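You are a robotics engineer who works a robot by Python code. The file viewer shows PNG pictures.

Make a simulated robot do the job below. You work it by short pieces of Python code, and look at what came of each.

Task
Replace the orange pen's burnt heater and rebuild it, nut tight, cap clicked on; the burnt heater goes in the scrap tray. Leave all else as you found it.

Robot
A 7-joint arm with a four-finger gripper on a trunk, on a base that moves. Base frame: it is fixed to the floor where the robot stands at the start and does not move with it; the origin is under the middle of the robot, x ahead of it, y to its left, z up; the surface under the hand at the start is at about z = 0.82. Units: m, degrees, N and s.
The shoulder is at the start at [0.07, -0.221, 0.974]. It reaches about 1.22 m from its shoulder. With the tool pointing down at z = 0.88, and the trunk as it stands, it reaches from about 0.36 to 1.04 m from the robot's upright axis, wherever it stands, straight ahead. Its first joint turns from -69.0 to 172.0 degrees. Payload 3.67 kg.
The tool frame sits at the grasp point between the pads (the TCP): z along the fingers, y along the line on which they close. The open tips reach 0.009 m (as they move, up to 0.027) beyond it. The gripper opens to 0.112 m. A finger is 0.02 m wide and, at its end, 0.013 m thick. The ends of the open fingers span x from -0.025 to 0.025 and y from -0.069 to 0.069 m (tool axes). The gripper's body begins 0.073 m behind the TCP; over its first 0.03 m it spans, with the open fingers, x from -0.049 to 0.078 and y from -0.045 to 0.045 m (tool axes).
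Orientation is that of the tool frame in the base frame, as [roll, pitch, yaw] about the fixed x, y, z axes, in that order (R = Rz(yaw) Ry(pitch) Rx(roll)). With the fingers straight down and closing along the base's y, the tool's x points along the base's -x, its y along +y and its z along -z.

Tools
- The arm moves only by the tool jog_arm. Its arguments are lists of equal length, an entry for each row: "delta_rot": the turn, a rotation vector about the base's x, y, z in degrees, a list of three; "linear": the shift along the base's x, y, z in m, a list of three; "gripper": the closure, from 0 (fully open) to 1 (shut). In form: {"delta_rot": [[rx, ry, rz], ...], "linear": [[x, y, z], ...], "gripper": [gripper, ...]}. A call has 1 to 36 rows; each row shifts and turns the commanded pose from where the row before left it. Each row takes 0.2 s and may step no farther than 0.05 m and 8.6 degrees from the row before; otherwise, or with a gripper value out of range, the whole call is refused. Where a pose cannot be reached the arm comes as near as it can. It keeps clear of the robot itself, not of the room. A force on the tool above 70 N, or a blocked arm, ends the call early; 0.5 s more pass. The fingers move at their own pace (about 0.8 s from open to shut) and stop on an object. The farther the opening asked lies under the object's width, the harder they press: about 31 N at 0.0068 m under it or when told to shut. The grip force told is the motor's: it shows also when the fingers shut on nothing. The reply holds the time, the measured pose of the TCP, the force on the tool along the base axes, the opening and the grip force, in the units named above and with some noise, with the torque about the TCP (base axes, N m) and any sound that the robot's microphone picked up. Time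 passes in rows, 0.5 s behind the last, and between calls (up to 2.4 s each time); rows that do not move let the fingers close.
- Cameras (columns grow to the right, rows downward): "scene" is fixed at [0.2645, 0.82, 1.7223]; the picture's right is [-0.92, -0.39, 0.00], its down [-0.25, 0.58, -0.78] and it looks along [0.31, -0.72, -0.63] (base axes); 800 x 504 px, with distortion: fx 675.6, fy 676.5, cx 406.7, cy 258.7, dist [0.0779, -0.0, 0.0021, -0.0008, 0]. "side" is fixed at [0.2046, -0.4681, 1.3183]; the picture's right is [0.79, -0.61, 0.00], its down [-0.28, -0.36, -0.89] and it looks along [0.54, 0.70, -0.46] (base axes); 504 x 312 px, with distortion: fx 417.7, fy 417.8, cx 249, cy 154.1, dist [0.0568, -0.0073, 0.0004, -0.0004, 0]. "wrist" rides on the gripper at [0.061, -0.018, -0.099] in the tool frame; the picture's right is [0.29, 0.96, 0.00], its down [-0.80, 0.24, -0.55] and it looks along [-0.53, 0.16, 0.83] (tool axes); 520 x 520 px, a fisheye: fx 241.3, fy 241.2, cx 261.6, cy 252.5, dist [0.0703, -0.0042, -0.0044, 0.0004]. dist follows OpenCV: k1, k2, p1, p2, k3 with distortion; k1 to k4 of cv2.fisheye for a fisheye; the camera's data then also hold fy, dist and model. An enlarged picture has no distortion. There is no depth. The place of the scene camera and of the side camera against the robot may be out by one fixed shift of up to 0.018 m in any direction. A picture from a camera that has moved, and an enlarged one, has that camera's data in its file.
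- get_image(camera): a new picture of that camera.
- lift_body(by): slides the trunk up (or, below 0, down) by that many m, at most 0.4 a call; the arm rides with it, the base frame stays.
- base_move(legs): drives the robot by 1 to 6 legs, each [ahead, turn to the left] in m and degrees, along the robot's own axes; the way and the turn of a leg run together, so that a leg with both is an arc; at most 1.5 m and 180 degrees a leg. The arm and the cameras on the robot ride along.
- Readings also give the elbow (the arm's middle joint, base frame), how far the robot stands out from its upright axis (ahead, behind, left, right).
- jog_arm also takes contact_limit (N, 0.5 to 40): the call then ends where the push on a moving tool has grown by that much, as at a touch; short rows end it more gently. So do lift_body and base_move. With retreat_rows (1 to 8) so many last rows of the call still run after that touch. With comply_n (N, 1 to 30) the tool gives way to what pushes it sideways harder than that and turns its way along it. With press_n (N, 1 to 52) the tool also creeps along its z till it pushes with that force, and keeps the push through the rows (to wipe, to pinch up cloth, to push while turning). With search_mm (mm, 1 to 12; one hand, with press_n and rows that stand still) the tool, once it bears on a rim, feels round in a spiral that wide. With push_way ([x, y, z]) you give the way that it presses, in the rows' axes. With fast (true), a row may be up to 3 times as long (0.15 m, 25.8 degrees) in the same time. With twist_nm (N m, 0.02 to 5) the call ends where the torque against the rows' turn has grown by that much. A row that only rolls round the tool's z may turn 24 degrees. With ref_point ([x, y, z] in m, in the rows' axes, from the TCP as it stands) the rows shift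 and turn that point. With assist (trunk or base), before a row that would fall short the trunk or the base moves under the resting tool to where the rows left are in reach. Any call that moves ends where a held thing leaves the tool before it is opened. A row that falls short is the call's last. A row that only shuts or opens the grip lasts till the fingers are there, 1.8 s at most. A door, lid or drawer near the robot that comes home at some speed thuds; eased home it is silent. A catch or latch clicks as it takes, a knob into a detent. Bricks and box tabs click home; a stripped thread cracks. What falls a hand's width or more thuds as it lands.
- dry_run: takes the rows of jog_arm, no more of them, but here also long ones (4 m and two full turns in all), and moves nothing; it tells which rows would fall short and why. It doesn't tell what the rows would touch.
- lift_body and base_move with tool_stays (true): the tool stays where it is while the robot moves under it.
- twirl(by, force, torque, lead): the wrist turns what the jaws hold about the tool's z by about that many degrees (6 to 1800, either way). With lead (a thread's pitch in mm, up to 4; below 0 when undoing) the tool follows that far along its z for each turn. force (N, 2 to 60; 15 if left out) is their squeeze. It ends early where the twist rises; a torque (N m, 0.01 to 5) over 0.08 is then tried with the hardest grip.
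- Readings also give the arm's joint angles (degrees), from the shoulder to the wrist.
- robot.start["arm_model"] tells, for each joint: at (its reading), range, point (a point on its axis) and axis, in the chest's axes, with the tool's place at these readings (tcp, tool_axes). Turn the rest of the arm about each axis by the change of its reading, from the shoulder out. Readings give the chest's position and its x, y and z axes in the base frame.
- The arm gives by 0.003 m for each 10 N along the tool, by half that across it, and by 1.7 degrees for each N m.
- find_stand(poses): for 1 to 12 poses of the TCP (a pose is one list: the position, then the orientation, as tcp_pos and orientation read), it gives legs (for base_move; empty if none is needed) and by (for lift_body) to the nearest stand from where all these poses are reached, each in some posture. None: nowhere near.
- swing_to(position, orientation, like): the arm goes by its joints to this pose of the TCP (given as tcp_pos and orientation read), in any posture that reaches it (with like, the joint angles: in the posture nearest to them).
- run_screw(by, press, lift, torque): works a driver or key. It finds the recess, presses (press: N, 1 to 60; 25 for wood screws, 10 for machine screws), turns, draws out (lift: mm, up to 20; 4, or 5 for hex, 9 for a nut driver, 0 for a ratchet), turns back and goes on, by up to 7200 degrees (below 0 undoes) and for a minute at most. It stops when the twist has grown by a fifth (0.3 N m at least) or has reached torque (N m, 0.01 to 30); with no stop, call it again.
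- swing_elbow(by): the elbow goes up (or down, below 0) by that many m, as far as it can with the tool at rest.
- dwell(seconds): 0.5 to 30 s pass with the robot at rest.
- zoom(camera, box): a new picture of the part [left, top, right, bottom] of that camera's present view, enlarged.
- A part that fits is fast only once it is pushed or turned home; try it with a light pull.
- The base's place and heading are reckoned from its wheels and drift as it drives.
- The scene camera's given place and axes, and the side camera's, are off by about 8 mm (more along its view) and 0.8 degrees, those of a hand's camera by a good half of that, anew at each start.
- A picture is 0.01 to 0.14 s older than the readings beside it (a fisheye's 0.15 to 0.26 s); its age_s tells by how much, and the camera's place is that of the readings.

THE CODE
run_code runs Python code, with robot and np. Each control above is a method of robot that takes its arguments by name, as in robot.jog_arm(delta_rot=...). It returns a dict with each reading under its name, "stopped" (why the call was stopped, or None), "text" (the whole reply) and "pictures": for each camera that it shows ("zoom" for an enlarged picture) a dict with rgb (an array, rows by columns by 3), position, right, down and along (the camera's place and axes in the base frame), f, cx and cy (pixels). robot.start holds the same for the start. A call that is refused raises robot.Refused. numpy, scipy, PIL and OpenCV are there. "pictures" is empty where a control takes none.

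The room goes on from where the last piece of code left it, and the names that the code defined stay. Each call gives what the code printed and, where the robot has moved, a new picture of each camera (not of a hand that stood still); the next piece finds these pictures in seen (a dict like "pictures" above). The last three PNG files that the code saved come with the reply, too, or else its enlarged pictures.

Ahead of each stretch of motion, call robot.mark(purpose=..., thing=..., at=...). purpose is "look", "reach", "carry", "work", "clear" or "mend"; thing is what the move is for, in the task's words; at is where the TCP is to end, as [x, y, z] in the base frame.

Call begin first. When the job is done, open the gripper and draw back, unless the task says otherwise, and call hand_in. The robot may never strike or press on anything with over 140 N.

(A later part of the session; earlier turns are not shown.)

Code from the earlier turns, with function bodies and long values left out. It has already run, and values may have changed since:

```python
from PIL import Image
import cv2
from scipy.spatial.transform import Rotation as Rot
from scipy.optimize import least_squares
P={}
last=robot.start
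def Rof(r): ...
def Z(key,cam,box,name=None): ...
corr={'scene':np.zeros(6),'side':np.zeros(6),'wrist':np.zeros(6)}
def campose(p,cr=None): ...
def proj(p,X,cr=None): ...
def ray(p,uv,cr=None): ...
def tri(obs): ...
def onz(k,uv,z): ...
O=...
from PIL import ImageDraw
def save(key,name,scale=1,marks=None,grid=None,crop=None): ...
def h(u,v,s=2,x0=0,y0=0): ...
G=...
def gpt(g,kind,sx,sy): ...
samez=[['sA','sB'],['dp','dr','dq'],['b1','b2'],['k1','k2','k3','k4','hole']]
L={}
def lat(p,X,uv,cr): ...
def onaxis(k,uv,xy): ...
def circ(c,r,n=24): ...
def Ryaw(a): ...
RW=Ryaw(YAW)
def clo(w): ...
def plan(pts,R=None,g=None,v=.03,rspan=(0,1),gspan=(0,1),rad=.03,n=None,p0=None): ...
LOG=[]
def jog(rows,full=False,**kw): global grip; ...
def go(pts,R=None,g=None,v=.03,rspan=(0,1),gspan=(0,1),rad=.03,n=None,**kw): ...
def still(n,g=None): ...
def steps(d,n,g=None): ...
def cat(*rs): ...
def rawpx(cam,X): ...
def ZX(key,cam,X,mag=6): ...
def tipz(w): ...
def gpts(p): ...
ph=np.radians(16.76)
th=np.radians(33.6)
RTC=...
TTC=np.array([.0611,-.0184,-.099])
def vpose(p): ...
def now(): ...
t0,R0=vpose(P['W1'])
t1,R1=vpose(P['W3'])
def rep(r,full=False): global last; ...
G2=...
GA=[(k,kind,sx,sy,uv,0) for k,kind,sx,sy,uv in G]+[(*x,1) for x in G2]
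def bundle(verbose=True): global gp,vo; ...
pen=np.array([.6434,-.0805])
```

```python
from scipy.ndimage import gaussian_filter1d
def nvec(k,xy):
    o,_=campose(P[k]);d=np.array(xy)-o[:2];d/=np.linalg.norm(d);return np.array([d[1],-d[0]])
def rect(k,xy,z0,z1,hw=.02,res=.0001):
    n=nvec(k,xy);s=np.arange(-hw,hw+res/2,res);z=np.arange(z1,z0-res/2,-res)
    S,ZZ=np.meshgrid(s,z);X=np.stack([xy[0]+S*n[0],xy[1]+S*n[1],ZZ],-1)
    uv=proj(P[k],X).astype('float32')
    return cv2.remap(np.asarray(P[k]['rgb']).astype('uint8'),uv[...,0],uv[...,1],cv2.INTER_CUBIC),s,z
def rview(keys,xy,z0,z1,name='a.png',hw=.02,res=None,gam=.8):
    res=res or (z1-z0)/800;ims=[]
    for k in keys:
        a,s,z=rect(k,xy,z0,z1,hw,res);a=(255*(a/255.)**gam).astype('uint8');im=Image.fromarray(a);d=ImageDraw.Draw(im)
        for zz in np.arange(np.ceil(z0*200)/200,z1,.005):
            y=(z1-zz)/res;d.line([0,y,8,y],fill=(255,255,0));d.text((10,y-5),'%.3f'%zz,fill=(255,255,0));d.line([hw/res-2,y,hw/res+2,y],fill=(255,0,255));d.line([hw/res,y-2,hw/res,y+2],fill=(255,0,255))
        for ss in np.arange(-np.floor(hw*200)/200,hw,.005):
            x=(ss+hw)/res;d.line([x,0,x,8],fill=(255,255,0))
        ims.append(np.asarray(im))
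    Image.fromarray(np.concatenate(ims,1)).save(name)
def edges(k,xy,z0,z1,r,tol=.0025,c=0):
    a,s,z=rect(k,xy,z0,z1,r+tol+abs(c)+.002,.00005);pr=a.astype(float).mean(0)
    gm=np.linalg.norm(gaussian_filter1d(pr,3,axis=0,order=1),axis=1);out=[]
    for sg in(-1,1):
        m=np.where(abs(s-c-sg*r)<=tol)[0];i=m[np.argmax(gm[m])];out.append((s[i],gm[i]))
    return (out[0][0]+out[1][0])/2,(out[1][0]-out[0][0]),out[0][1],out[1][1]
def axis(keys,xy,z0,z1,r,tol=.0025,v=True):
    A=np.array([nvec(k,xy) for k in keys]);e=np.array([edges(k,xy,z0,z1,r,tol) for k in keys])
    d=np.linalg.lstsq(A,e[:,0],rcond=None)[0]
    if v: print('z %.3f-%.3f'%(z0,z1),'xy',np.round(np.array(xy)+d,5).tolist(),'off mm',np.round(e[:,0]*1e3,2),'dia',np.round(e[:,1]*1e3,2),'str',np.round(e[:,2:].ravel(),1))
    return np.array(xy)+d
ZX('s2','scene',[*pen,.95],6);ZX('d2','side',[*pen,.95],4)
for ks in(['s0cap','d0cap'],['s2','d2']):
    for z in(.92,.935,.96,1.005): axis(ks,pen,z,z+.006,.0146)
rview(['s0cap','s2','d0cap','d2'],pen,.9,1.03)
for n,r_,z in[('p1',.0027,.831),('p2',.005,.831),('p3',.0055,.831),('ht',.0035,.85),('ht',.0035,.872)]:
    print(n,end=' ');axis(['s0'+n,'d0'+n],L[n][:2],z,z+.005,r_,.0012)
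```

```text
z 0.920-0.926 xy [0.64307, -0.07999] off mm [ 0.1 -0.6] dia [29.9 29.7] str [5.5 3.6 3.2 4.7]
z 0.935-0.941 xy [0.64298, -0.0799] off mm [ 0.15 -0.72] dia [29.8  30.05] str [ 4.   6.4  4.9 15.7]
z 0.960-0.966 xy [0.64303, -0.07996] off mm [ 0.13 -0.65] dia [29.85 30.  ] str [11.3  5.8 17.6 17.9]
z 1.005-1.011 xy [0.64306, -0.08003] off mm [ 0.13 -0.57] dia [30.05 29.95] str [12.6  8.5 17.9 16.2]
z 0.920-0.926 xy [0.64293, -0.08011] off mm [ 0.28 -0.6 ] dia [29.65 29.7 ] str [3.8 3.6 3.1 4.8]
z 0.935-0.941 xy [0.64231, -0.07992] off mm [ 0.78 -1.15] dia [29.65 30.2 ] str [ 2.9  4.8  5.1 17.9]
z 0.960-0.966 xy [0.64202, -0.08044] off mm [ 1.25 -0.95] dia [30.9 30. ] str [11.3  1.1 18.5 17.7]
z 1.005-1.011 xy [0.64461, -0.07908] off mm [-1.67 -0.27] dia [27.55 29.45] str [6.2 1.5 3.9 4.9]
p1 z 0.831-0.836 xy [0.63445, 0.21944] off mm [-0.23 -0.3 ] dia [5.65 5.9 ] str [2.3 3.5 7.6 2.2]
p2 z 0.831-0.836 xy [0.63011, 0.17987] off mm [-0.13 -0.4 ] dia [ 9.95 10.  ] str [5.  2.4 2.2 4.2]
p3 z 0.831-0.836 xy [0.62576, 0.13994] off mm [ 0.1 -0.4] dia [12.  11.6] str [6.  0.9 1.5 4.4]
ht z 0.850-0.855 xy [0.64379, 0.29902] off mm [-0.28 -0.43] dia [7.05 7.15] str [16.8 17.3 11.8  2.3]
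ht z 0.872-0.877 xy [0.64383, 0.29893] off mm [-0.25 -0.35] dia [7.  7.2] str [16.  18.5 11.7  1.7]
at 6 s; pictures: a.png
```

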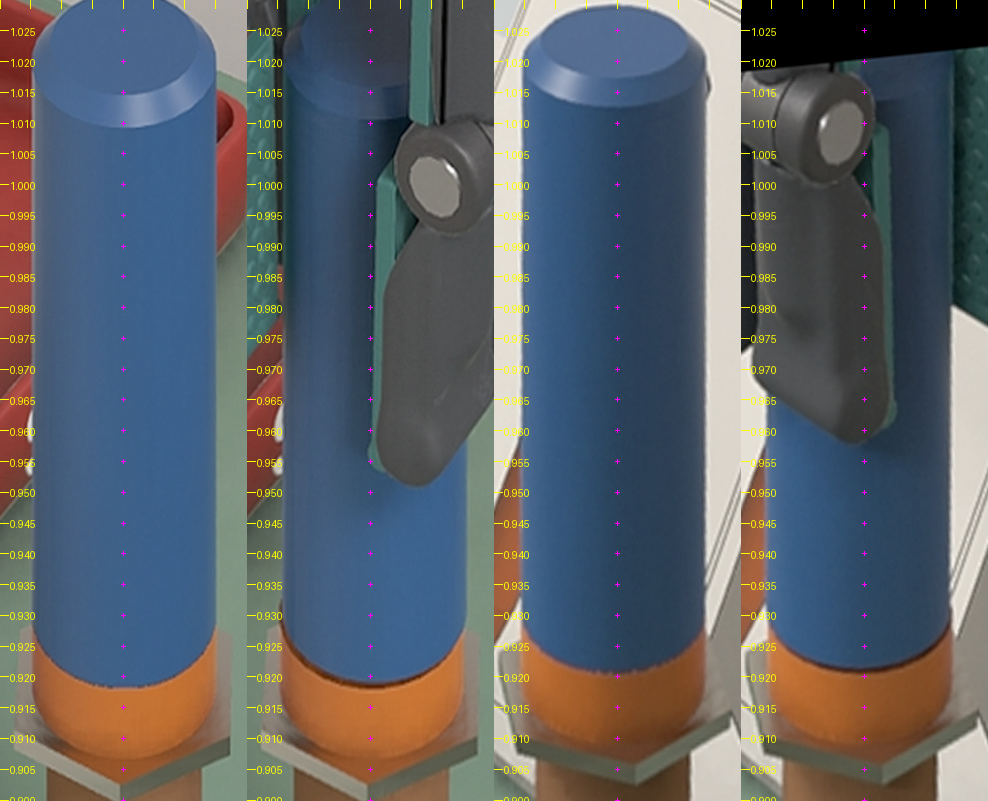

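```python
pen=np.array([.6430,-.0800])
capgrip=np.array(last['tcp_pos']);cs=np.array([.61,-.20])
robot.mark(purpose='carry',thing='cap',at=[*cs,.895])
x,y,z=capgrip
rows=cat(steps([0,0,.004],1),steps([0,0,.008],1),plan([[x,y,1.128],[*cs,1.128],[*cs,.903]],RW,v=.04,rad=.028,p0=[x,y,z+.012]))
r=jog(rows)
ZX('s3','scene',[*pen,.965],7);ZX('d3','side',[*pen,.965],4)
ZX('s3c','scene',[*cs,.86],6);ZX('d3c','side',[*cs,.86],4)
rview(['s3','d3'],pen,.9,1.03);rview(['s3c','d3c'],cs,.81,.92,'b.png')
for z in(.832,.845): axis(['s3c','d3c'],cs,z,z+.006,.015)
```

```text
{'stopped': None, 'time_s': 9.5, 'tcp_pos': [0.60957, -0.1992, 0.90016], 'orientation': [-179.849, 0.101, -96.825], 'wrist_force': [-0.2, 1.0, -1.0], 'ft_torque': [-0.02, 0.02, 0.01], 'gripper_width': 0.0279, 'finger_force': 30.0, 'raw_pos': [0.6105, -0.1986, 0.9006], 'raw_ori': [-179.9, 0.0, -96.8]}
z 0.832-0.838 xy [0.60835, -0.20074] off mm [ 1.8  -0.27] dia [29.5  32.85] str [2.4 4.3 0.2 0.1]
z 0.845-0.851 xy [0.60825, -0.20068] off mm [ 1.88 -0.37] dia [29.55 29.55] str [3.3 4.1 0.2 0.2]
at 9 s; pictures: scene, wrist, side, a.png, b.png
```

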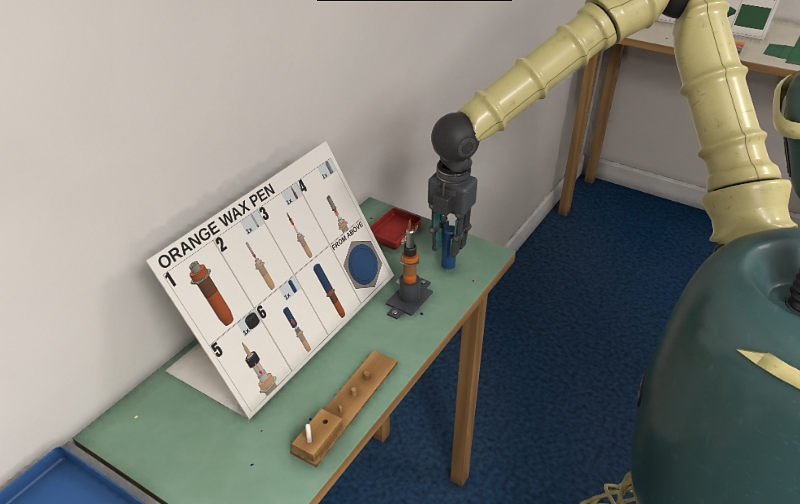

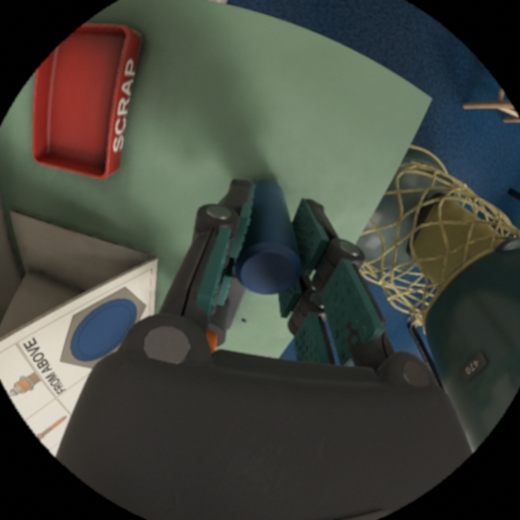

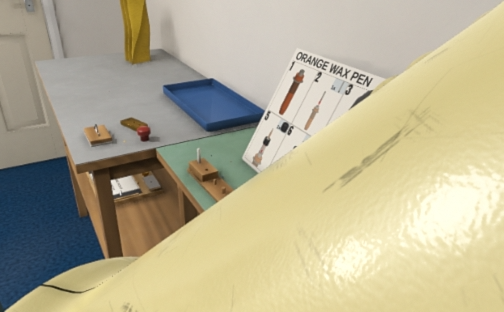

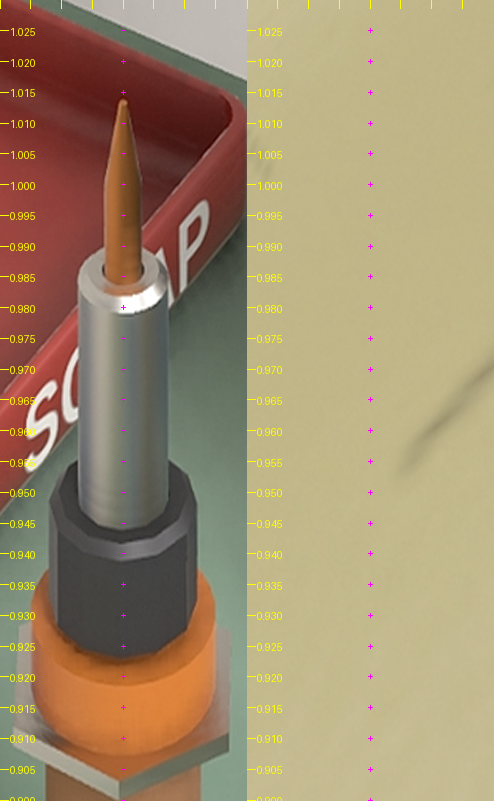

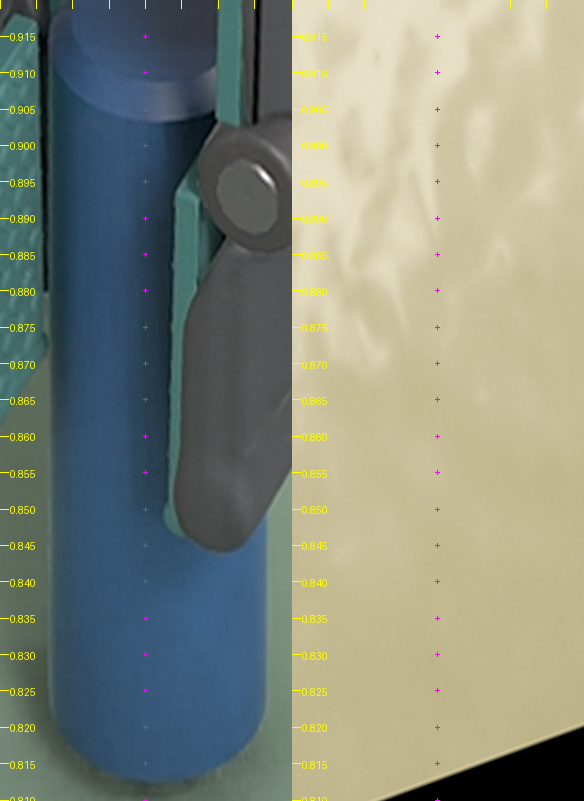

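```python
r=jog(steps([0,0,-.010],7),contact_limit=3,full=True)
```

```text
{'stopped': "stopped in row 7: the force on the tool changed by as much as was asked; the commanded pose now lies on the row's line, as far along as the tool got", 'time_s': 11.7, 'tcp_pos': [0.61064, -0.20135, 0.89212], 'orientation': [-179.954, 0.122, -96.777], 'wrist_force': [0.9, -0.3, 1.1], 'ft_torque': [0.02, 0.03, 0.0], 'gripper_width': 0.0279, 'finger_force': 30.7, 'stopped in row 7': "the force on the tool changed by as much as was asked; the commanded pose now lies on the row's line, as far along as the tool got", 'raw_pos': [0.6111, -0.2, 0.8925], 'raw_ori': [-179.9, 0.1, -96.8]}
time_s: 11.7
tcp_pos: [0.6111, -0.2, 0.8925]
orientation: [-179.9, 0.1, -96.8]
wrist_force: [0.9, -0.3, 1.1]
ft_torque: [0.02, 0.03, 0.0]
gripper_width: 0.0279
finger_force: 30.7
joint angles: [149.3, 36.6, 32.7, 120.9, -54.0, -60.9, -32.4]
elbow: [0.3147, -0.5154, 1.3283]
joints allow a turn about the tool's z of: [240.0, -150.0]
trunk travel left (down, up): [-0.423, 0.417]
robot x, y, heading: [-0.0008, -0.0013, -0.1]
stands out: [0.676, 0.28, 0.3, 0.61]
chest position: [-0.0011, 0.0002, 0.975]
chest axes: [[1.0, 0.0, -0.0001], [0.0, 1.0, 0.0004], [0.0001, -0.0004, 1.0]]
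stopped in row 7: the force on the tool changed by as much as was asked; the commanded pose now lies on the row's line, as far along as the tool got
at 12 s; pictures: scene, wrist, side
```

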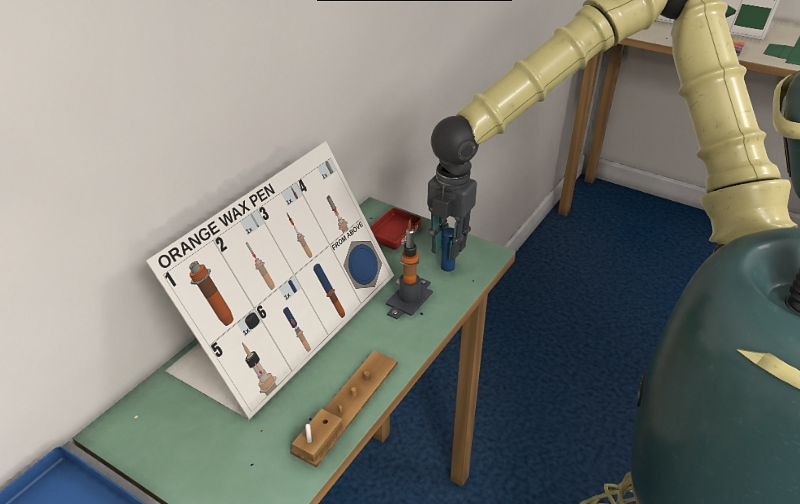

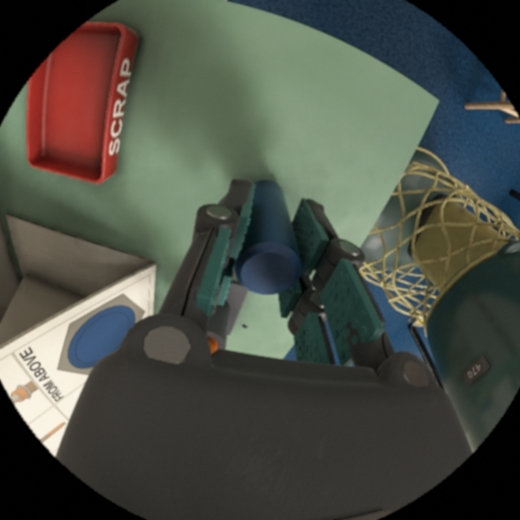

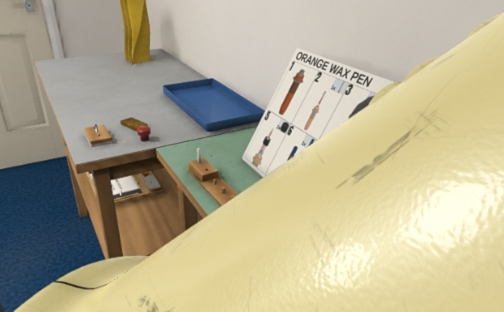

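```python
ZX('s4c','scene',[*cs,.86],6)
n=nvec('s4c',cs);print(n)
for k in('s3c','s4c'): print([np.round(1e3*np.array(edges(k,cs,z,z+.008,.015)[:2]),2) for z in(.826,.836,.846)])
for l in LOG[-2:]: print((np.array(l['tcp_pos'][:2])-cs)@n*1e3,(np.array(l['raw_pos'][:2])-cs)@n*1e3)
def gq(kind,sx,sy,w):
    g=gp;hw=w/2+.0005;zj=g[5]+np.sqrt(g[6]**2-(hw+g[8]-g[4])**2)
    return np.array({'o':[sx*g[0],sy*hw,zj+g[7]],'i':[sx*g[1],sy*hw,zj+g[7]],'j':[sx*g[2],sy*(hw+g[8]),zj],'u':[sx*g[3],sy*g[4],g[5]]}[kind])
def gpts(p): return p['tcp']+np.array([gq(k,a,b,p['w']) for k in'oiju' for a in(-1,1) for b in(-1,1)])@p['R'].T
ZX('s4g','scene',[*cs,.90],6)
save('s4g','a.png',2,proj(P['s4g'],gpts(P['s4g'])),crop=(200,0,600,506))
save('s3c','b.png',2,proj(P['s3c'],gpts(P['s3c'])),crop=(200,0,600,506))
save('s2','c.png',2,proj(P['s2'],gpts(P['s2'])),crop=(200,0,600,506))
```

```text
[-0.9452 -0.3264]
[array([ 1.8, 29.4]), array([ 1.85, 29.5 ]), array([ 1.85, 29.6 ])]
[array([ 0.88, 29.95]), array([ 1.2, 29.4]), array([ 1.95, 31.  ])]
0.1453235735090427 -0.9295837293715714
-0.1642982520166528 -1.0397524800906188
at 12 s; pictures: a.png, b.png, c.png
```

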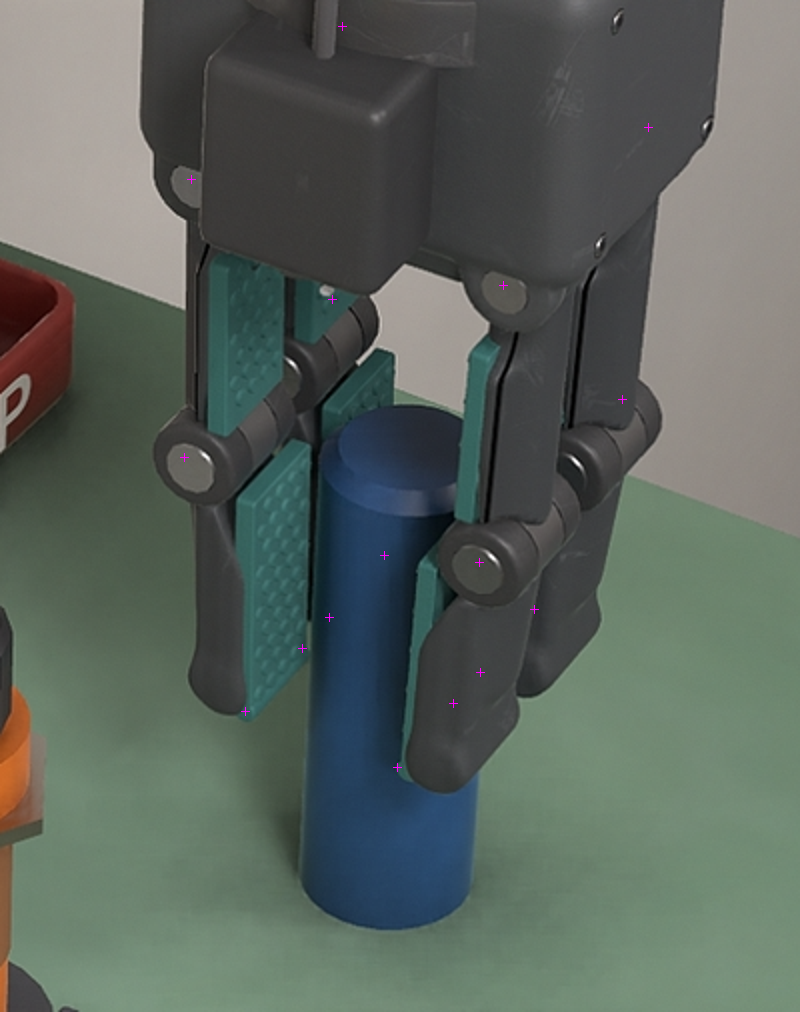

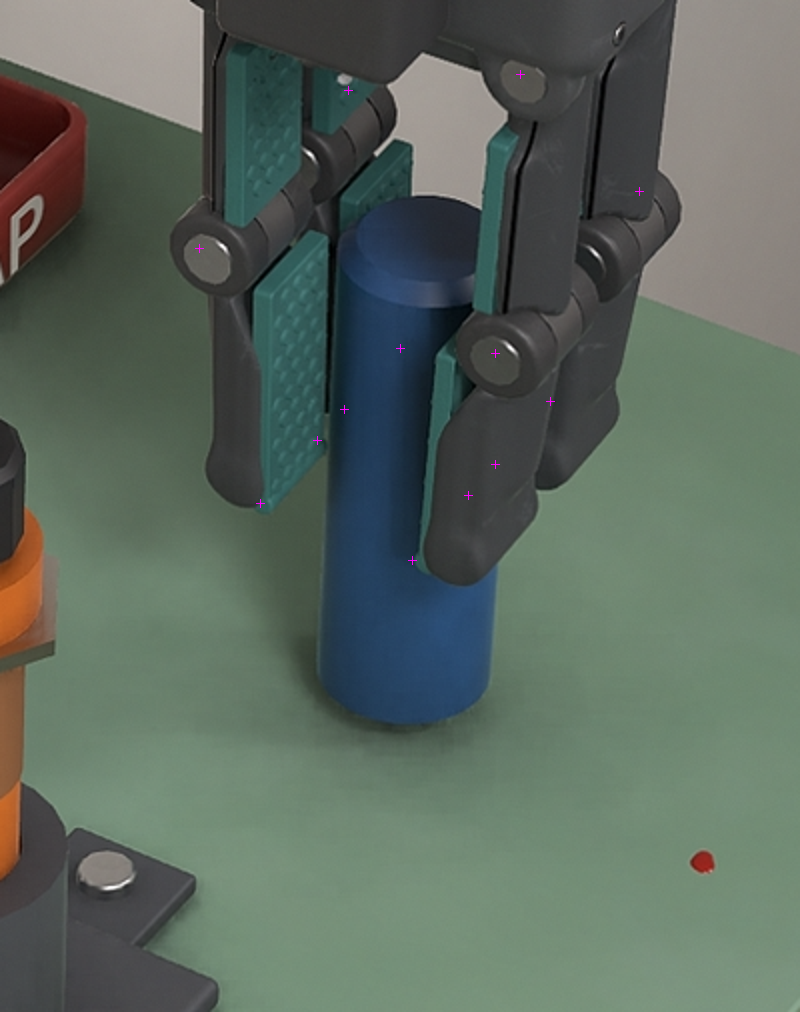

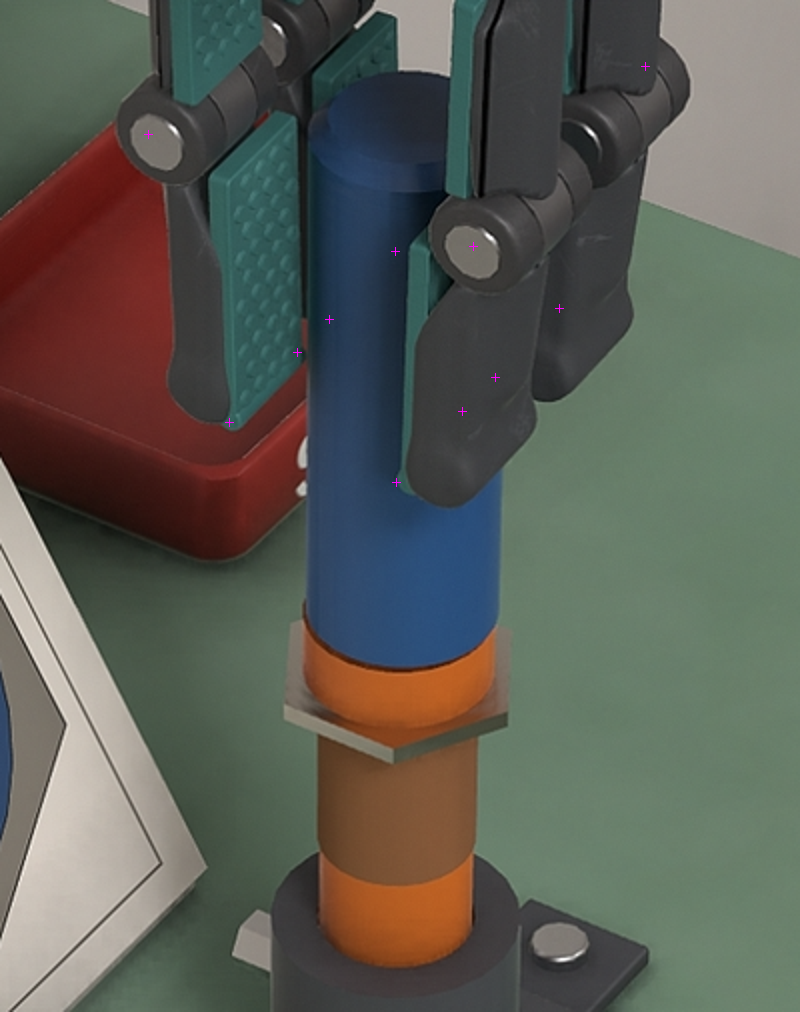

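```python
capdown=np.array(last['tcp_pos']);capdownR=Rof(last)
x,y,z=capdown
robot.mark(purpose='clear',thing='cap',at=[x,y,z])
r=jog(cat(still(1,clo(.031)),still(1,clo(.044))))
robot.mark(purpose='reach',thing='nut',at=[*pen,.961])
r=go([[x,y,.975],[pen[0]-.006,pen[1]-.05,1.02],[*pen,1.02]],RW,v=.04,rad=.03)
robot.mark(purpose='look',thing='nut',at=[*pen,1.02])
r=rep(robot.swing_elbow(by=.08),full=True)
```

```text
{'stopped': None, 'time_s': 12.9, 'tcp_pos': [0.6097, -0.20041, 0.8931], 'orientation': [179.984, 0.182, -96.91], 'wrist_force': [0.4, -0.3, -0.4], 'mean force': [0.16, -0.04, -0.09], 'ft_torque': [0.01, -0.01, 0.03], 'gripper_width': 0.0445, 'finger_force': 0.1, 'raw_pos': [0.6094, -0.2003, 0.8927], 'raw_ori': [-179.9, 0.1, -96.8]}
{'stopped': None, 'time_s': 14.7, 'tcp_pos': [0.6455, -0.07988, 1.02139], 'orientation': [179.649, -0.116, -96.309], 'wrist_force': [-0.4, -0.2, 0.2], 'ft_torque': [0.02, -0.03, 0.01], 'gripper_width': 0.0445, 'finger_force': 0.0, 'raw_pos': [0.6445, -0.0797, 1.0213], 'raw_ori': [179.7, -0.1, -96.2]}
{'stopped': None, 'time_s': 16.4, 'tcp_pos': [0.64524, -0.07976, 1.02136], 'orientation': [179.702, 0.064, -96.408], 'wrist_force': [0.4, 0.7, -0.1], 'ft_torque': [0.02, 0.02, -0.03], 'gripper_width': 0.0445, 'finger_force': 0.0, 'raw_pos': [0.6444, -0.0795, 1.021], 'raw_ori': [179.7, 0.0, -96.2]}
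time_s: 16.4
tcp_pos: [0.6444, -0.0795, 1.021]
orientation: [179.7, 0.0, -96.2]
wrist_force: [0.4, 0.7, -0.1]
ft_torque: [0.02, 0.02, -0.03]
gripper_width: 0.0445
finger_force: 0.0
joint angles: [162.0, 7.9, 23.3, 107.6, -16.2, -59.8, -55.0]
elbow: [0.2631, -0.2773, 1.4557]
trunk travel left (down, up): [-0.423, 0.417]
robot x, y, heading: [-0.0008, -0.0013, -0.1]
stands out: [0.712, 0.28, 0.3, 0.357]
chest position: [0.0003, -0.0014, 0.9756]
chest axes: [[1.0, -0.0001, -0.0003], [0.0001, 1.0, 0.0006], [0.0003, -0.0006, 1.0]]
at 16 s; pictures: scene, wrist, side
```

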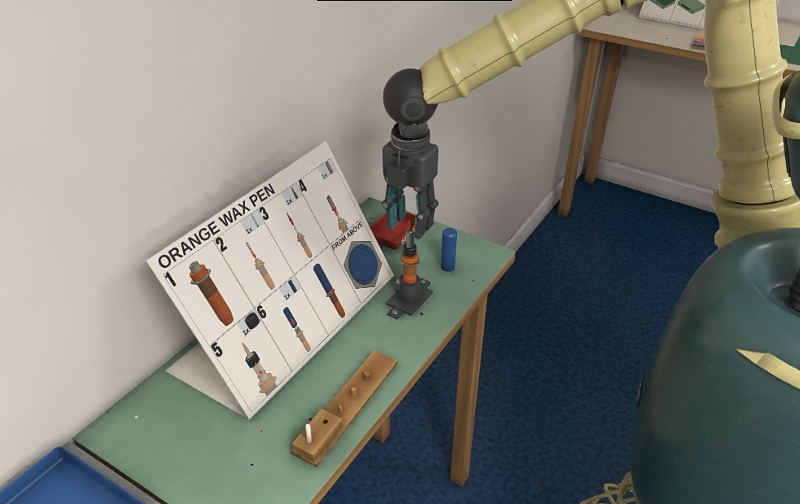

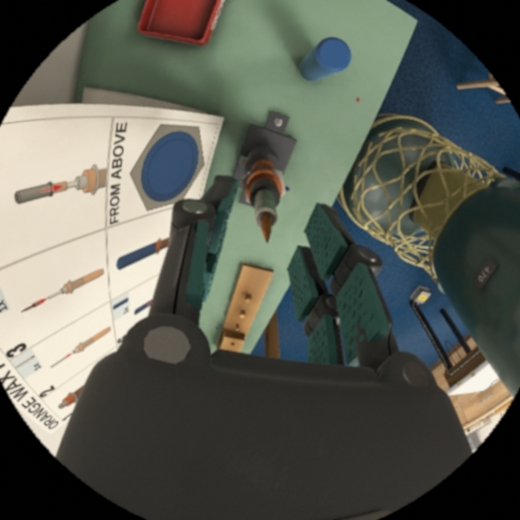

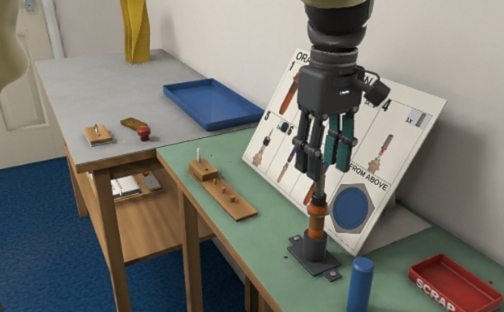

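```python
for l in LOG: print(l['chest position'],l['joint angles'])
ZX('s5','scene',[*pen,1.02],6);ZX('d5','side',[*pen,1.02],3);ZX('w5','wrist',[*pen,1.0],3)
ZX('s5p','scene',[*pen,.965],7);ZX('d5p','side',[*pen,.965],4)
save('s5','a.png',2,proj(P['s5'],gpts(P['s5'])),crop=(200,0,600,506))
save('d5','b.png',3,proj(P['d5'],gpts(P['d5'])),crop=(120,0,400,312))
save('w5','c.png',2,proj(P['w5'],np.r_[gpts(P['w5']),[[*pen,1.014]],[L[n] for n in('p3','p2','b1','b2','dp')]]))
```

```text
[-0.0011, 0.0003, 0.9745] [154.5, 23.1, 41.1, 105.4, -35.5, -72.0, -37.4]
[-0.0011, 0.0003, 0.9746] [151.8, 22.7, 39.9, 108.7, -38.0, -66.7, -35.5]
[-0.0011, 0.0001, 0.975] [149.8, 36.6, 33.1, 120.7, -53.5, -61.6, -32.4]
[-0.0011, 0.0002, 0.975] [149.3, 36.6, 32.7, 120.9, -54.0, -60.9, -32.4]
[-0.001, 0.0002, 0.975] [149.4, 36.6, 32.7, 120.9, -53.9, -60.8, -32.3]
[-0.0006, -0.0007, 0.9756] [149.8, 25.3, 44.0, 107.6, -40.6, -70.7, -33.2]
[0.0003, -0.0014, 0.9756] [162.0, 7.9, 23.3, 107.6, -16.2, -59.8, -55.0]
at 16 s; pictures: a.png, b.png, c.png
```

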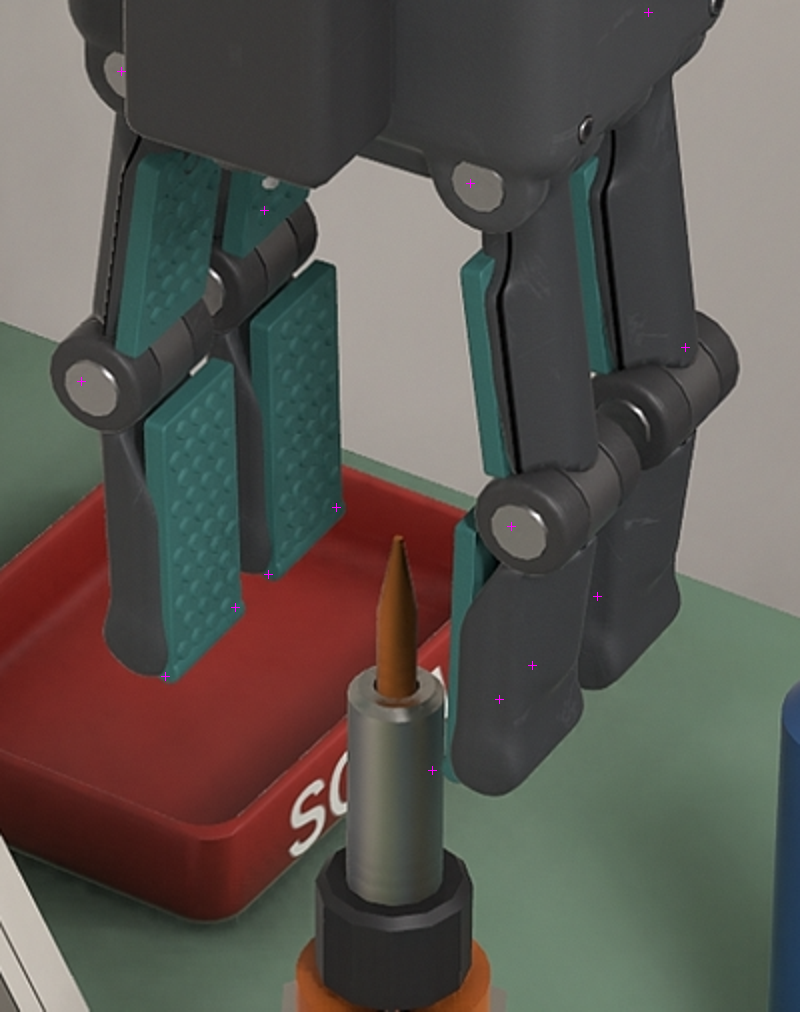

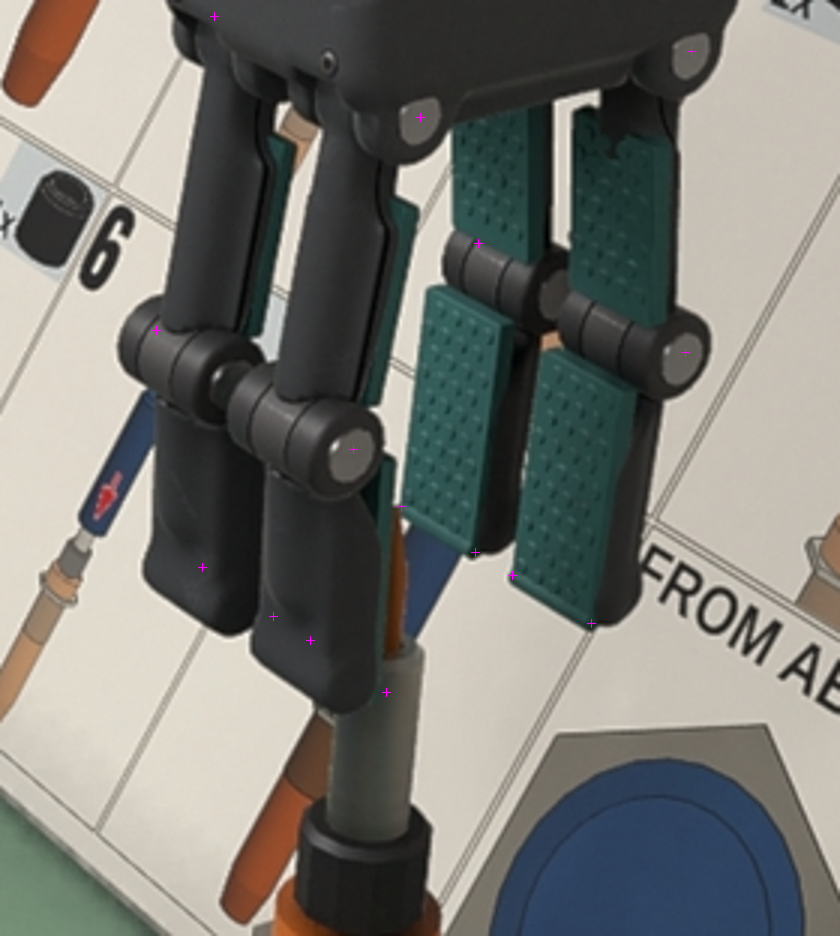

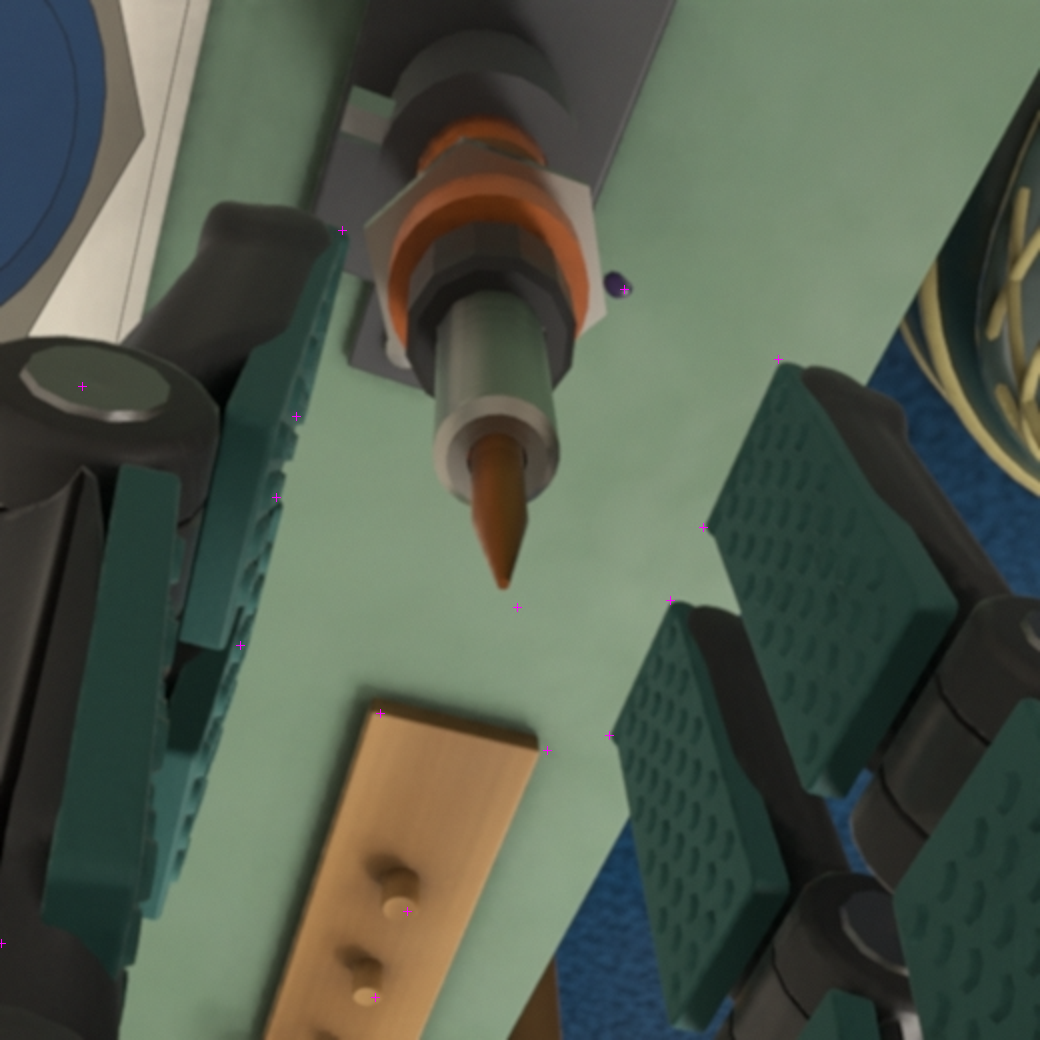

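```python
from scipy.ndimage import map_coordinates,gaussian_filter
def gq(kind,sx,sy,w):
    g=gp;hw=w/2+.0002;zj=g[5]+np.sqrt(g[6]**2-(hw+g[8]-g[4])**2)
    return np.array({'o':[sx*g[0],sy*hw,zj+g[7]],'i':[sx*g[1],sy*hw,zj+g[7]],'j':[sx*g[2],sy*(hw+g[8]),zj],'u':[sx*g[3],sy*g[4],g[5]]}[kind])
def findpin(k,kind,sy,rad=.0043,d0=np.zeros(3)):
    p=P[k];o,_=campose(p);sx=1 if (o-p['tcp'])@p['R'][:,0]>0 else -1
    c=p['tcp']+d0+p['R']@gq(kind,sx,sy,p['w']);s=np.arange(-100,101)*1e-4
    A,B=np.meshgrid(s,s);X=c+A[...,None]*p['R'][:,1]+B[...,None]*p['R'][:,2]
    uv=proj(p,X).astype('float32');im=cv2.remap(np.asarray(p['rgb']).astype('uint8'),uv[...,0],uv[...,1],cv2.INTER_CUBIC)
    gr=im.astype('float32').mean(2);gr=np.minimum(gr,np.median(gr[80:121,80:121])+5)
    rr=np.hypot(*np.meshgrid(np.arange(-60,61),np.arange(-60,61)))*1e-4
    T=-(rr-rad)*np.exp(-((rr-rad)/.0005)**2/2);T[T>0]/=T[T>0].sum();T[T<0]/=-T[T<0].sum()
    m=cv2.matchTemplate(gr,T.astype('float32'),cv2.TM_CCORR);j,i=np.unravel_index(m.argmax(),m.shape)
    vis=im.copy();cv2.circle(vis,(int(i+60),int(j+60)),int(rad*1e4),(255,0,255),1)
    return sx,uv[j+60,i+60].astype(float),float(m.max()),vis
def hand(keys,name=None,v=True,thr=10):
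    obs=[];vs=[]
    for k in keys:
        row=[]
        for kind in'ju':
            for sy in(-1,1):
                sx,uv,sc,vis=findpin(k,kind,sy);row.append(vis)
                if sc>thr: obs.append((k,kind,sx,sy,uv,sc))
        vs.append(np.concatenate(row,1))
    if name: Image.fromarray(np.concatenate(vs,0)).save(name)
    f=lambda d:np.concatenate([lat(P[k],P[k]['tcp']+d+P[k]['R']@gq(kind,sx,sy,P[k]['w']),uv,None)/.0002 for k,kind,sx,sy,uv,sc in obs]+[d/.003])
    s=least_squares(f,np.zeros(3),loss='soft_l1',x_scale=1e-3)
    if v: print('true tcp',np.round(P[keys[0]]['tcp']+s.x,5).tolist(),'corr mm',np.round(s.x*1e3,2),[(o[0],o[1],o[3],round(o[5]),round(float(np.linalg.norm(e))*.2,2)) for o,e in zip(obs,s.fun[:-3].reshape(-1,2))])
    return P[keys[0]]['tcp']+s.x,obs
t,o5=hand(['s5','d5'],'a.png');t,o1=hand(['s1','d1'],'b.png');t,o2=hand(['s2','d2'],'c.png')
for z,r_ in((.918,.015),(.935,.012),(.96,.0073),(.972,.0073),(.992,.003)): axis(['s5p','d5p'],pen,z,z+.006,r_,.0015)
```

```text
true tcp [0.64426, -0.08022, 1.02078] corr mm [-0.98 -0.46 -0.58] [('s5', 'j', -1, 49, 0.46), ('s5', 'j', 1, 46, 0.45), ('s5', 'u', -1, 24, 0.27), ('s5', 'u', 1, 33, 0.36), ('d5', 'j', -1, 42, 0.2), ('d5', 'j', 1, 38, 0.14), ('d5', 'u', -1, 39, 0.45), ('d5', 'u', 1, 37, 0.71)]
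true tcp [0.64274, -0.08143, 1.06093] corr mm [-0.36  0.21 -0.19] [('s1', 'j', -1, 51, 0.08), ('s1', 'j', 1, 46, 0.45), ('s1', 'u', -1, 13, 2.1), ('s1', 'u', 1, 31, 0.6), ('d1', 'j', -1, 41, 0.39), ('d1', 'j', 1, 42, 0.29)]
true tcp [0.64338, -0.07885, 1.00536] corr mm [-0.24  0.2  -0.93] [('s2', 'j', -1, 47, 0.77), ('s2', 'j', 1, 47, 0.15), ('d2', 'j', 1, 37, 0.16)]
z 0.918-0.924 xy [0.64307, -0.07997] off mm [-0.07  0.03] dia [29.85 29.65] str [6.2 3.4 2.9 4.9]
z 0.935-0.941 xy [0.64245, -0.08031] off mm [ 0.62 -0.13] dia [22.75 23.55] str [ 5.9 12.2 19.5 16.6]
z 0.960-0.966 xy [0.64346, -0.0795] off mm [-0.63 -0.08] dia [15.75 14.75] str [ 7.4  9.1  4.1 18.4]
z 0.972-0.978 xy [0.64276, -0.07925] off mm [-0.08 -0.73] dia [14.45 16.05] str [ 5.6  4.7  0.6 15.2]
z 0.992-0.998 xy [0.64352, -0.08071] off mm [-0.2   0.87] dia [6.   4.75] str [6.1 5.5 2.3 5.5]
at 16 s; pictures: a.png, b.png, c.png
```

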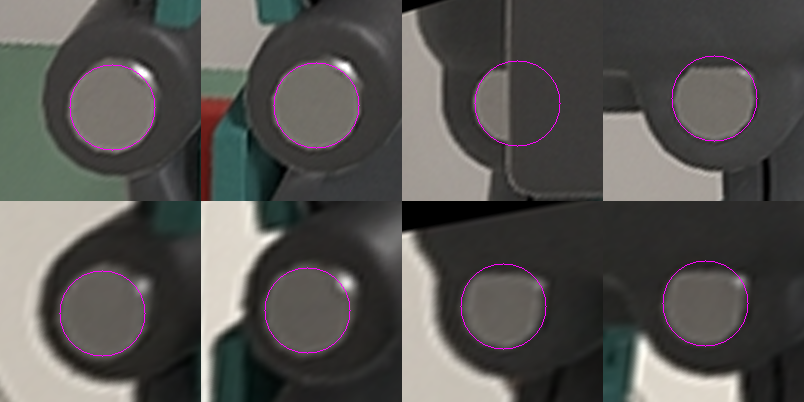

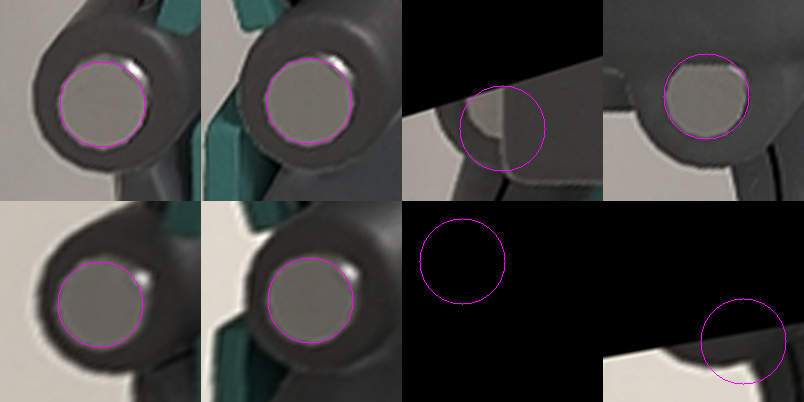

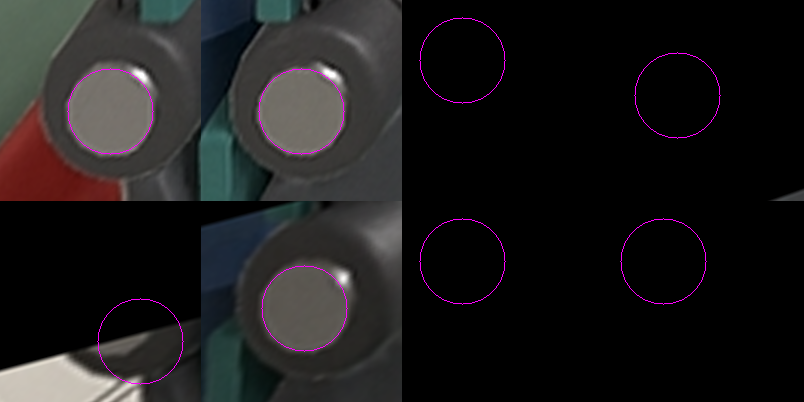

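```python
GA=[x[:5] for x in GA if not(x[1]=='j' and P[x[0]]['cam']!='wrist')]
for k,sys in dict(SG2=(-1,1),DG2=(1,),DG3=(-1,),s1=(-1,1),d1=(-1,1),s5=(-1,1),d5=(-1,1)).items():
    for sy in sys:
        sx,uv,sc,_=findpin(k,'j',sy);print(k,sy,uv,round(sc),[x[4] for x in G+G2 if x[:2]==(k,'j') and x[3]==sy]);GA.append((k,'j',sx,sy,tuple(uv)))
GA+=[('w5','j',1,-1,h(95,381)),('w5','o',1,-1,h(348,233)),('w5','i',1,-1,h(300,422)),('w5','i',-1,-1,h(281,500)),('w5','o',1,1,h(783,362)),('w5','i',1,1,h(706,530)),('w5','i',-1,1,h(673,601)),('w5','o',-1,1,h(612,738)),
('s5','u',-1,1,h(478,186,2,200)),('d5','u',1,1,h(420,121,3,120)),('d5','u',1,-1,h(691,56,3,120)),
('s5','o',-1,-1,h(170,683,2,200)),('s5','i',-1,-1,h(244,612,2,200)),('s5','i',1,-1,h(274,580,2,200)),('s5','o',1,-1,h(345,512,2,200)),
('d5','i',-1,-1,h(473,559,3,120)),('d5','i',1,-1,h(511,583,3,120)),('d5','o',1,-1,h(592,631,3,120))]
O['tip']=[('w5',h(503,586)),('s5',h(398,538,2,200))]
for n,uv in dict(dp=(618,285),p3=(399,909),p2=(366,997),b1=(539,750),b2=(371,712)).items(): O[n].append(('w5',h(*uv)))
def sid(k): return tuple(np.round(P[k]['tcp'],3))
def bundle():
    global gp,PE
    names=list(O);stops=sorted({sid(x[0]) for x in GA});nf=len(stops);si={s:i for i,s in enumerate(stops)}
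    ws=[[P[x[0]]['w'] for x in GA if sid(x[0])==s][0] for s in stops]
    gp0=np.r_[[.0249,.005,.0258,.0252,.0281,-.077,.0553,.0487,.0129],np.repeat(ws,4)/2]
    gps=np.r_[[.0003,.0005,.002,.002,.003,.003,.003,.003,.002],np.ones(4*nf)*.0007]
    a=18+6*nf;b=a+len(gp0)
    x0=np.concatenate([corr['scene'],corr['side'],corr['wrist'],np.zeros(6*nf),gp0]+[L.get(n,tri(O[n])[0]) for n in names])
    def un(x): return {'scene':x[:6],'side':x[6:12],'wrist':x[12:18]},x[18:a].reshape(-1,6),x[a:b],{n:x[b+3*i:b+3+3*i] for i,n in enumerate(names)}
    def gq(g,kind,sx,sy,i):
        hw=g[9+4*i+(sy>0)+2*(sx>0)];zj=g[5]+np.sqrt(g[6]**2-(hw+g[8]-g[4])**2)
        return np.array({'o':[sx*g[0],sy*hw,zj+g[7]],'i':[sx*g[1],sy*hw,zj+g[7]],'j':[sx*g[2],sy*(hw+g[8]),zj],'u':[sx*g[3],sy*g[4],g[5]]}[kind])
    def parts(x):
        cr,pe,g,X=un(x);dR=Rot.from_rotvec(pe[:,3:]).as_matrix();ro={};rg=[]
        for n in names:
            ro[n]=[]
            for k,uv in O[n]:
                p=P[k];Y=X[n]
                if p['cam']=='wrist': i=si[sid(k)];Y=p['tcp']+dR[i].T@(Y-p['tcp']-pe[i,:3])
                ro[n].append(lat(p,Y,uv,cr))
        for k,kind,sx,sy,uv in GA:
            p=P[k];i=si[sid(k)];q=p['R']@gq(g,kind,sx,sy,i)
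            rg.append(lat(p,p['tcp']+(q if p['cam']=='wrist' else pe[i,:3]+dR[i]@q),uv,cr))
        return ro,rg
    def res(x):
        cr,pe,g,X=un(x);r=[x[:3]/.012,x[3:6]/.012,x[6:9]/.012,x[9:12]/.012,x[12:15]/.004,x[15:18]/.007,pe[:,:3].ravel()/.0007,pe[:,3:].ravel()/.002,(g-gp0)/gps]
        ro,rg=parts(x)
        for n in names: r+=[e/(.0007 if n[0] in'bk' else .00025) for e in ro[n]]
        r+=[e/(.00012 if o[1]=='j' else .0003) for e,o in zip(rg,GA)]
        for s in samez:
            z=np.array([X[n][2] for n in s]);r.append((z-z.mean())/.0002)
        r.append([(np.linalg.norm((X['hole']-X['p3'])[:2])-.12)/.0003,(gq(g,'o',1,1,si[sid('W1')])[2]-.009)/.0005])
        r.append((X['cap']-(X['sA']+X['sB'])/2)[:2]/.0002);r.append((X['cap']-X['tip'])[:2]/.0002)
        return np.concatenate(r)
    s=least_squares(res,x0,loss='soft_l1',x_scale=1e-3,max_nfev=25)
    cr,pe,gp,X=un(s.x);corr.update(cr);L.update(X);PE=dict(zip(stops,pe))
    ro,rg=parts(s.x)
    print(s.cost,cr,gp[:9]);print(stops);print(pe*1e3);print((gp[9:]-gp0[9:]).reshape(-1,4)*1e3)
    for n in names: print(n,X[n],[round(float(1e3*np.linalg.norm(e)),2) for e in ro[n]])
    print([round(float(1e3*np.linalg.norm(e)),2) for e in rg])
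import time;T=time.time();bundle();print(time.time()-T)
```

```text
SG2 -1 [549.9559  97.2935] 13 [(549.75, 98.25)]
SG2 1 [365.3803 319.246 ] 8 [(366.75, 321.25)]
DG2 1 [147.0461  85.4403] 33 [(146.75, 85.75)]
DG3 -1 [222.324  102.2279] 31 [(223.25, 102.75)]
s1 -1 [223.5299 152.3672] 51 [(223.75, 149.25)]
s1 1 [492.6192 240.4206] 46 [(492.75, 240.75)]
d1 -1 [380.9326  83.192 ] 41 [(380.6666666666667, 82.0)]
d1 1 [218.127  126.4161] 42 [(217.33333333333331, 126.33333333333333)]
s5 -1 [245.1255 194.0326] 49 []
s5 1 [458.9231 265.774 ] 46 []
d5 -1 [347.0892 119.4448] 42 []
d5 1 [237.0018 151.5377] 38 []
74.10585814605466 {'scene': array([ 0.0052,  0.0069,  0.0105, -0.0046, -0.0053, -0.0117]), 'side': array([-0.0027,  0.0017,  0.0076,  0.0038,  0.002 , -0.0023]), 'wrist': array([-0.0028, -0.0028, -0.0031, -0.003 ,  0.0027,  0.0003])} [ 0.0251  0.0049  0.0263  0.0259  0.028  -0.0769  0.0552  0.0487  0.0126]
[(np.float64(0.624), np.float64(-0.118), np.float64(1.139)), (np.float64(0.643), np.float64(-0.082), np.float64(1.061)), (np.float64(0.645), np.float64(-0.08), np.float64(1.021))]
[[ 0.931   0.4265 -0.2805 -1.2232  0.3586 -0.3384]
 [-0.0485 -0.0555  0.3079 -1.5044 -0.8027 -3.6189]
 [-0.7216 -0.3511  0.0264  0.4682  2.2045  2.9936]]
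[[0.0814 0.1885 0.1925 0.1973]
 [0.3096 0.7508 0.3755 0.5161]
 [0.3342 0.4845 0.4845 0.438 ]]
sA [ 0.6518 -0.0294  0.8259] [0.1, 0.31, 0.21]
sB [ 0.6359 -0.1319  0.826 ] [0.18, 0.29, 0.24, 0.08]
dp [ 0.6054 -0.0514  0.8201] [0.15, 0.06, 0.16, 0.04, 0.79]
cap [ 0.6438 -0.0808  1.0229] [0.05, 0.92, 0.22, 0.11, 0.43]
p3 [0.6268 0.1381 0.8397] [0.13, 0.48, 0.29, 0.17, 0.14]
p2 [0.631  0.1779 0.8395] [0.18, 0.08, 0.57, 0.02, 0.3]
p1 [0.6352 0.2173 0.8398] [0.35, 0.52, 0.24, 0.11]
hole [0.6399 0.2572 0.8456] [0.14, 0.11, 0.21, 0.06]
ht [0.6443 0.2964 0.8828] [0.16, 0.26, 0.21]
b1 [0.5956 0.0815 0.8267] [0.47, 0.73, 0.46, 0.49, 0.08]
b2 [0.6445 0.0765 0.8267] [0.64, 0.58, 0.38, 0.14, 0.31]
k1 [0.6183 0.2415 0.8456] [0.08, 0.39, 0.47, 0.29]
k2 [0.6574 0.2375 0.8456] [0.43, 0.81, 0.68, 0.16]
k3 [0.6268 0.3162 0.8456] [0.32, 0.07, 0.56, 0.29]
k4 [0.6654 0.312  0.8456] [0.07, 0.96, 0.88, 0.1]
dr [0.7341 0.2959 0.8201] [0.41, 0.45, 0.19]
dq [0.713  0.3531 0.8201] [0.26, 0.23, 0.17]
tip [ 0.644  -0.0811  1.0128] [0.73, 0.2]
[0.09, 0.35, 0.11, 0.21, 0.16, 0.39, 0.05, 0.23, 0.38, 0.63, 0.29, 1.0, 0.1, 0.26, 0.02, 0.33, 0.06, 0.17, 0.1, 0.05, 0.12, 0.22, 0.07, 0.16, 0.28, 0.17, 0.22, 0.13, 0.25, 0.2, 0.45, 0.49, 0.33, 0.2, 0.29, 0.26, 0.14, 0.18, 0.43, 0.06, 0.07, 0.2, 0.07, 0.04, 0.04, 0.11, 0.25, 0.04, 0.06, 0.13, 0.32, 0.48, 0.25, 0.16, 0.19, 0.09, 0.27, 0.08, 0.36, 0.31, 0.63, 0.17, 0.34, 0.2, 0.57, 0.69, 0.77]
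11.950421333312988
at 16 s; pictures: none, as the robot has not moved
```

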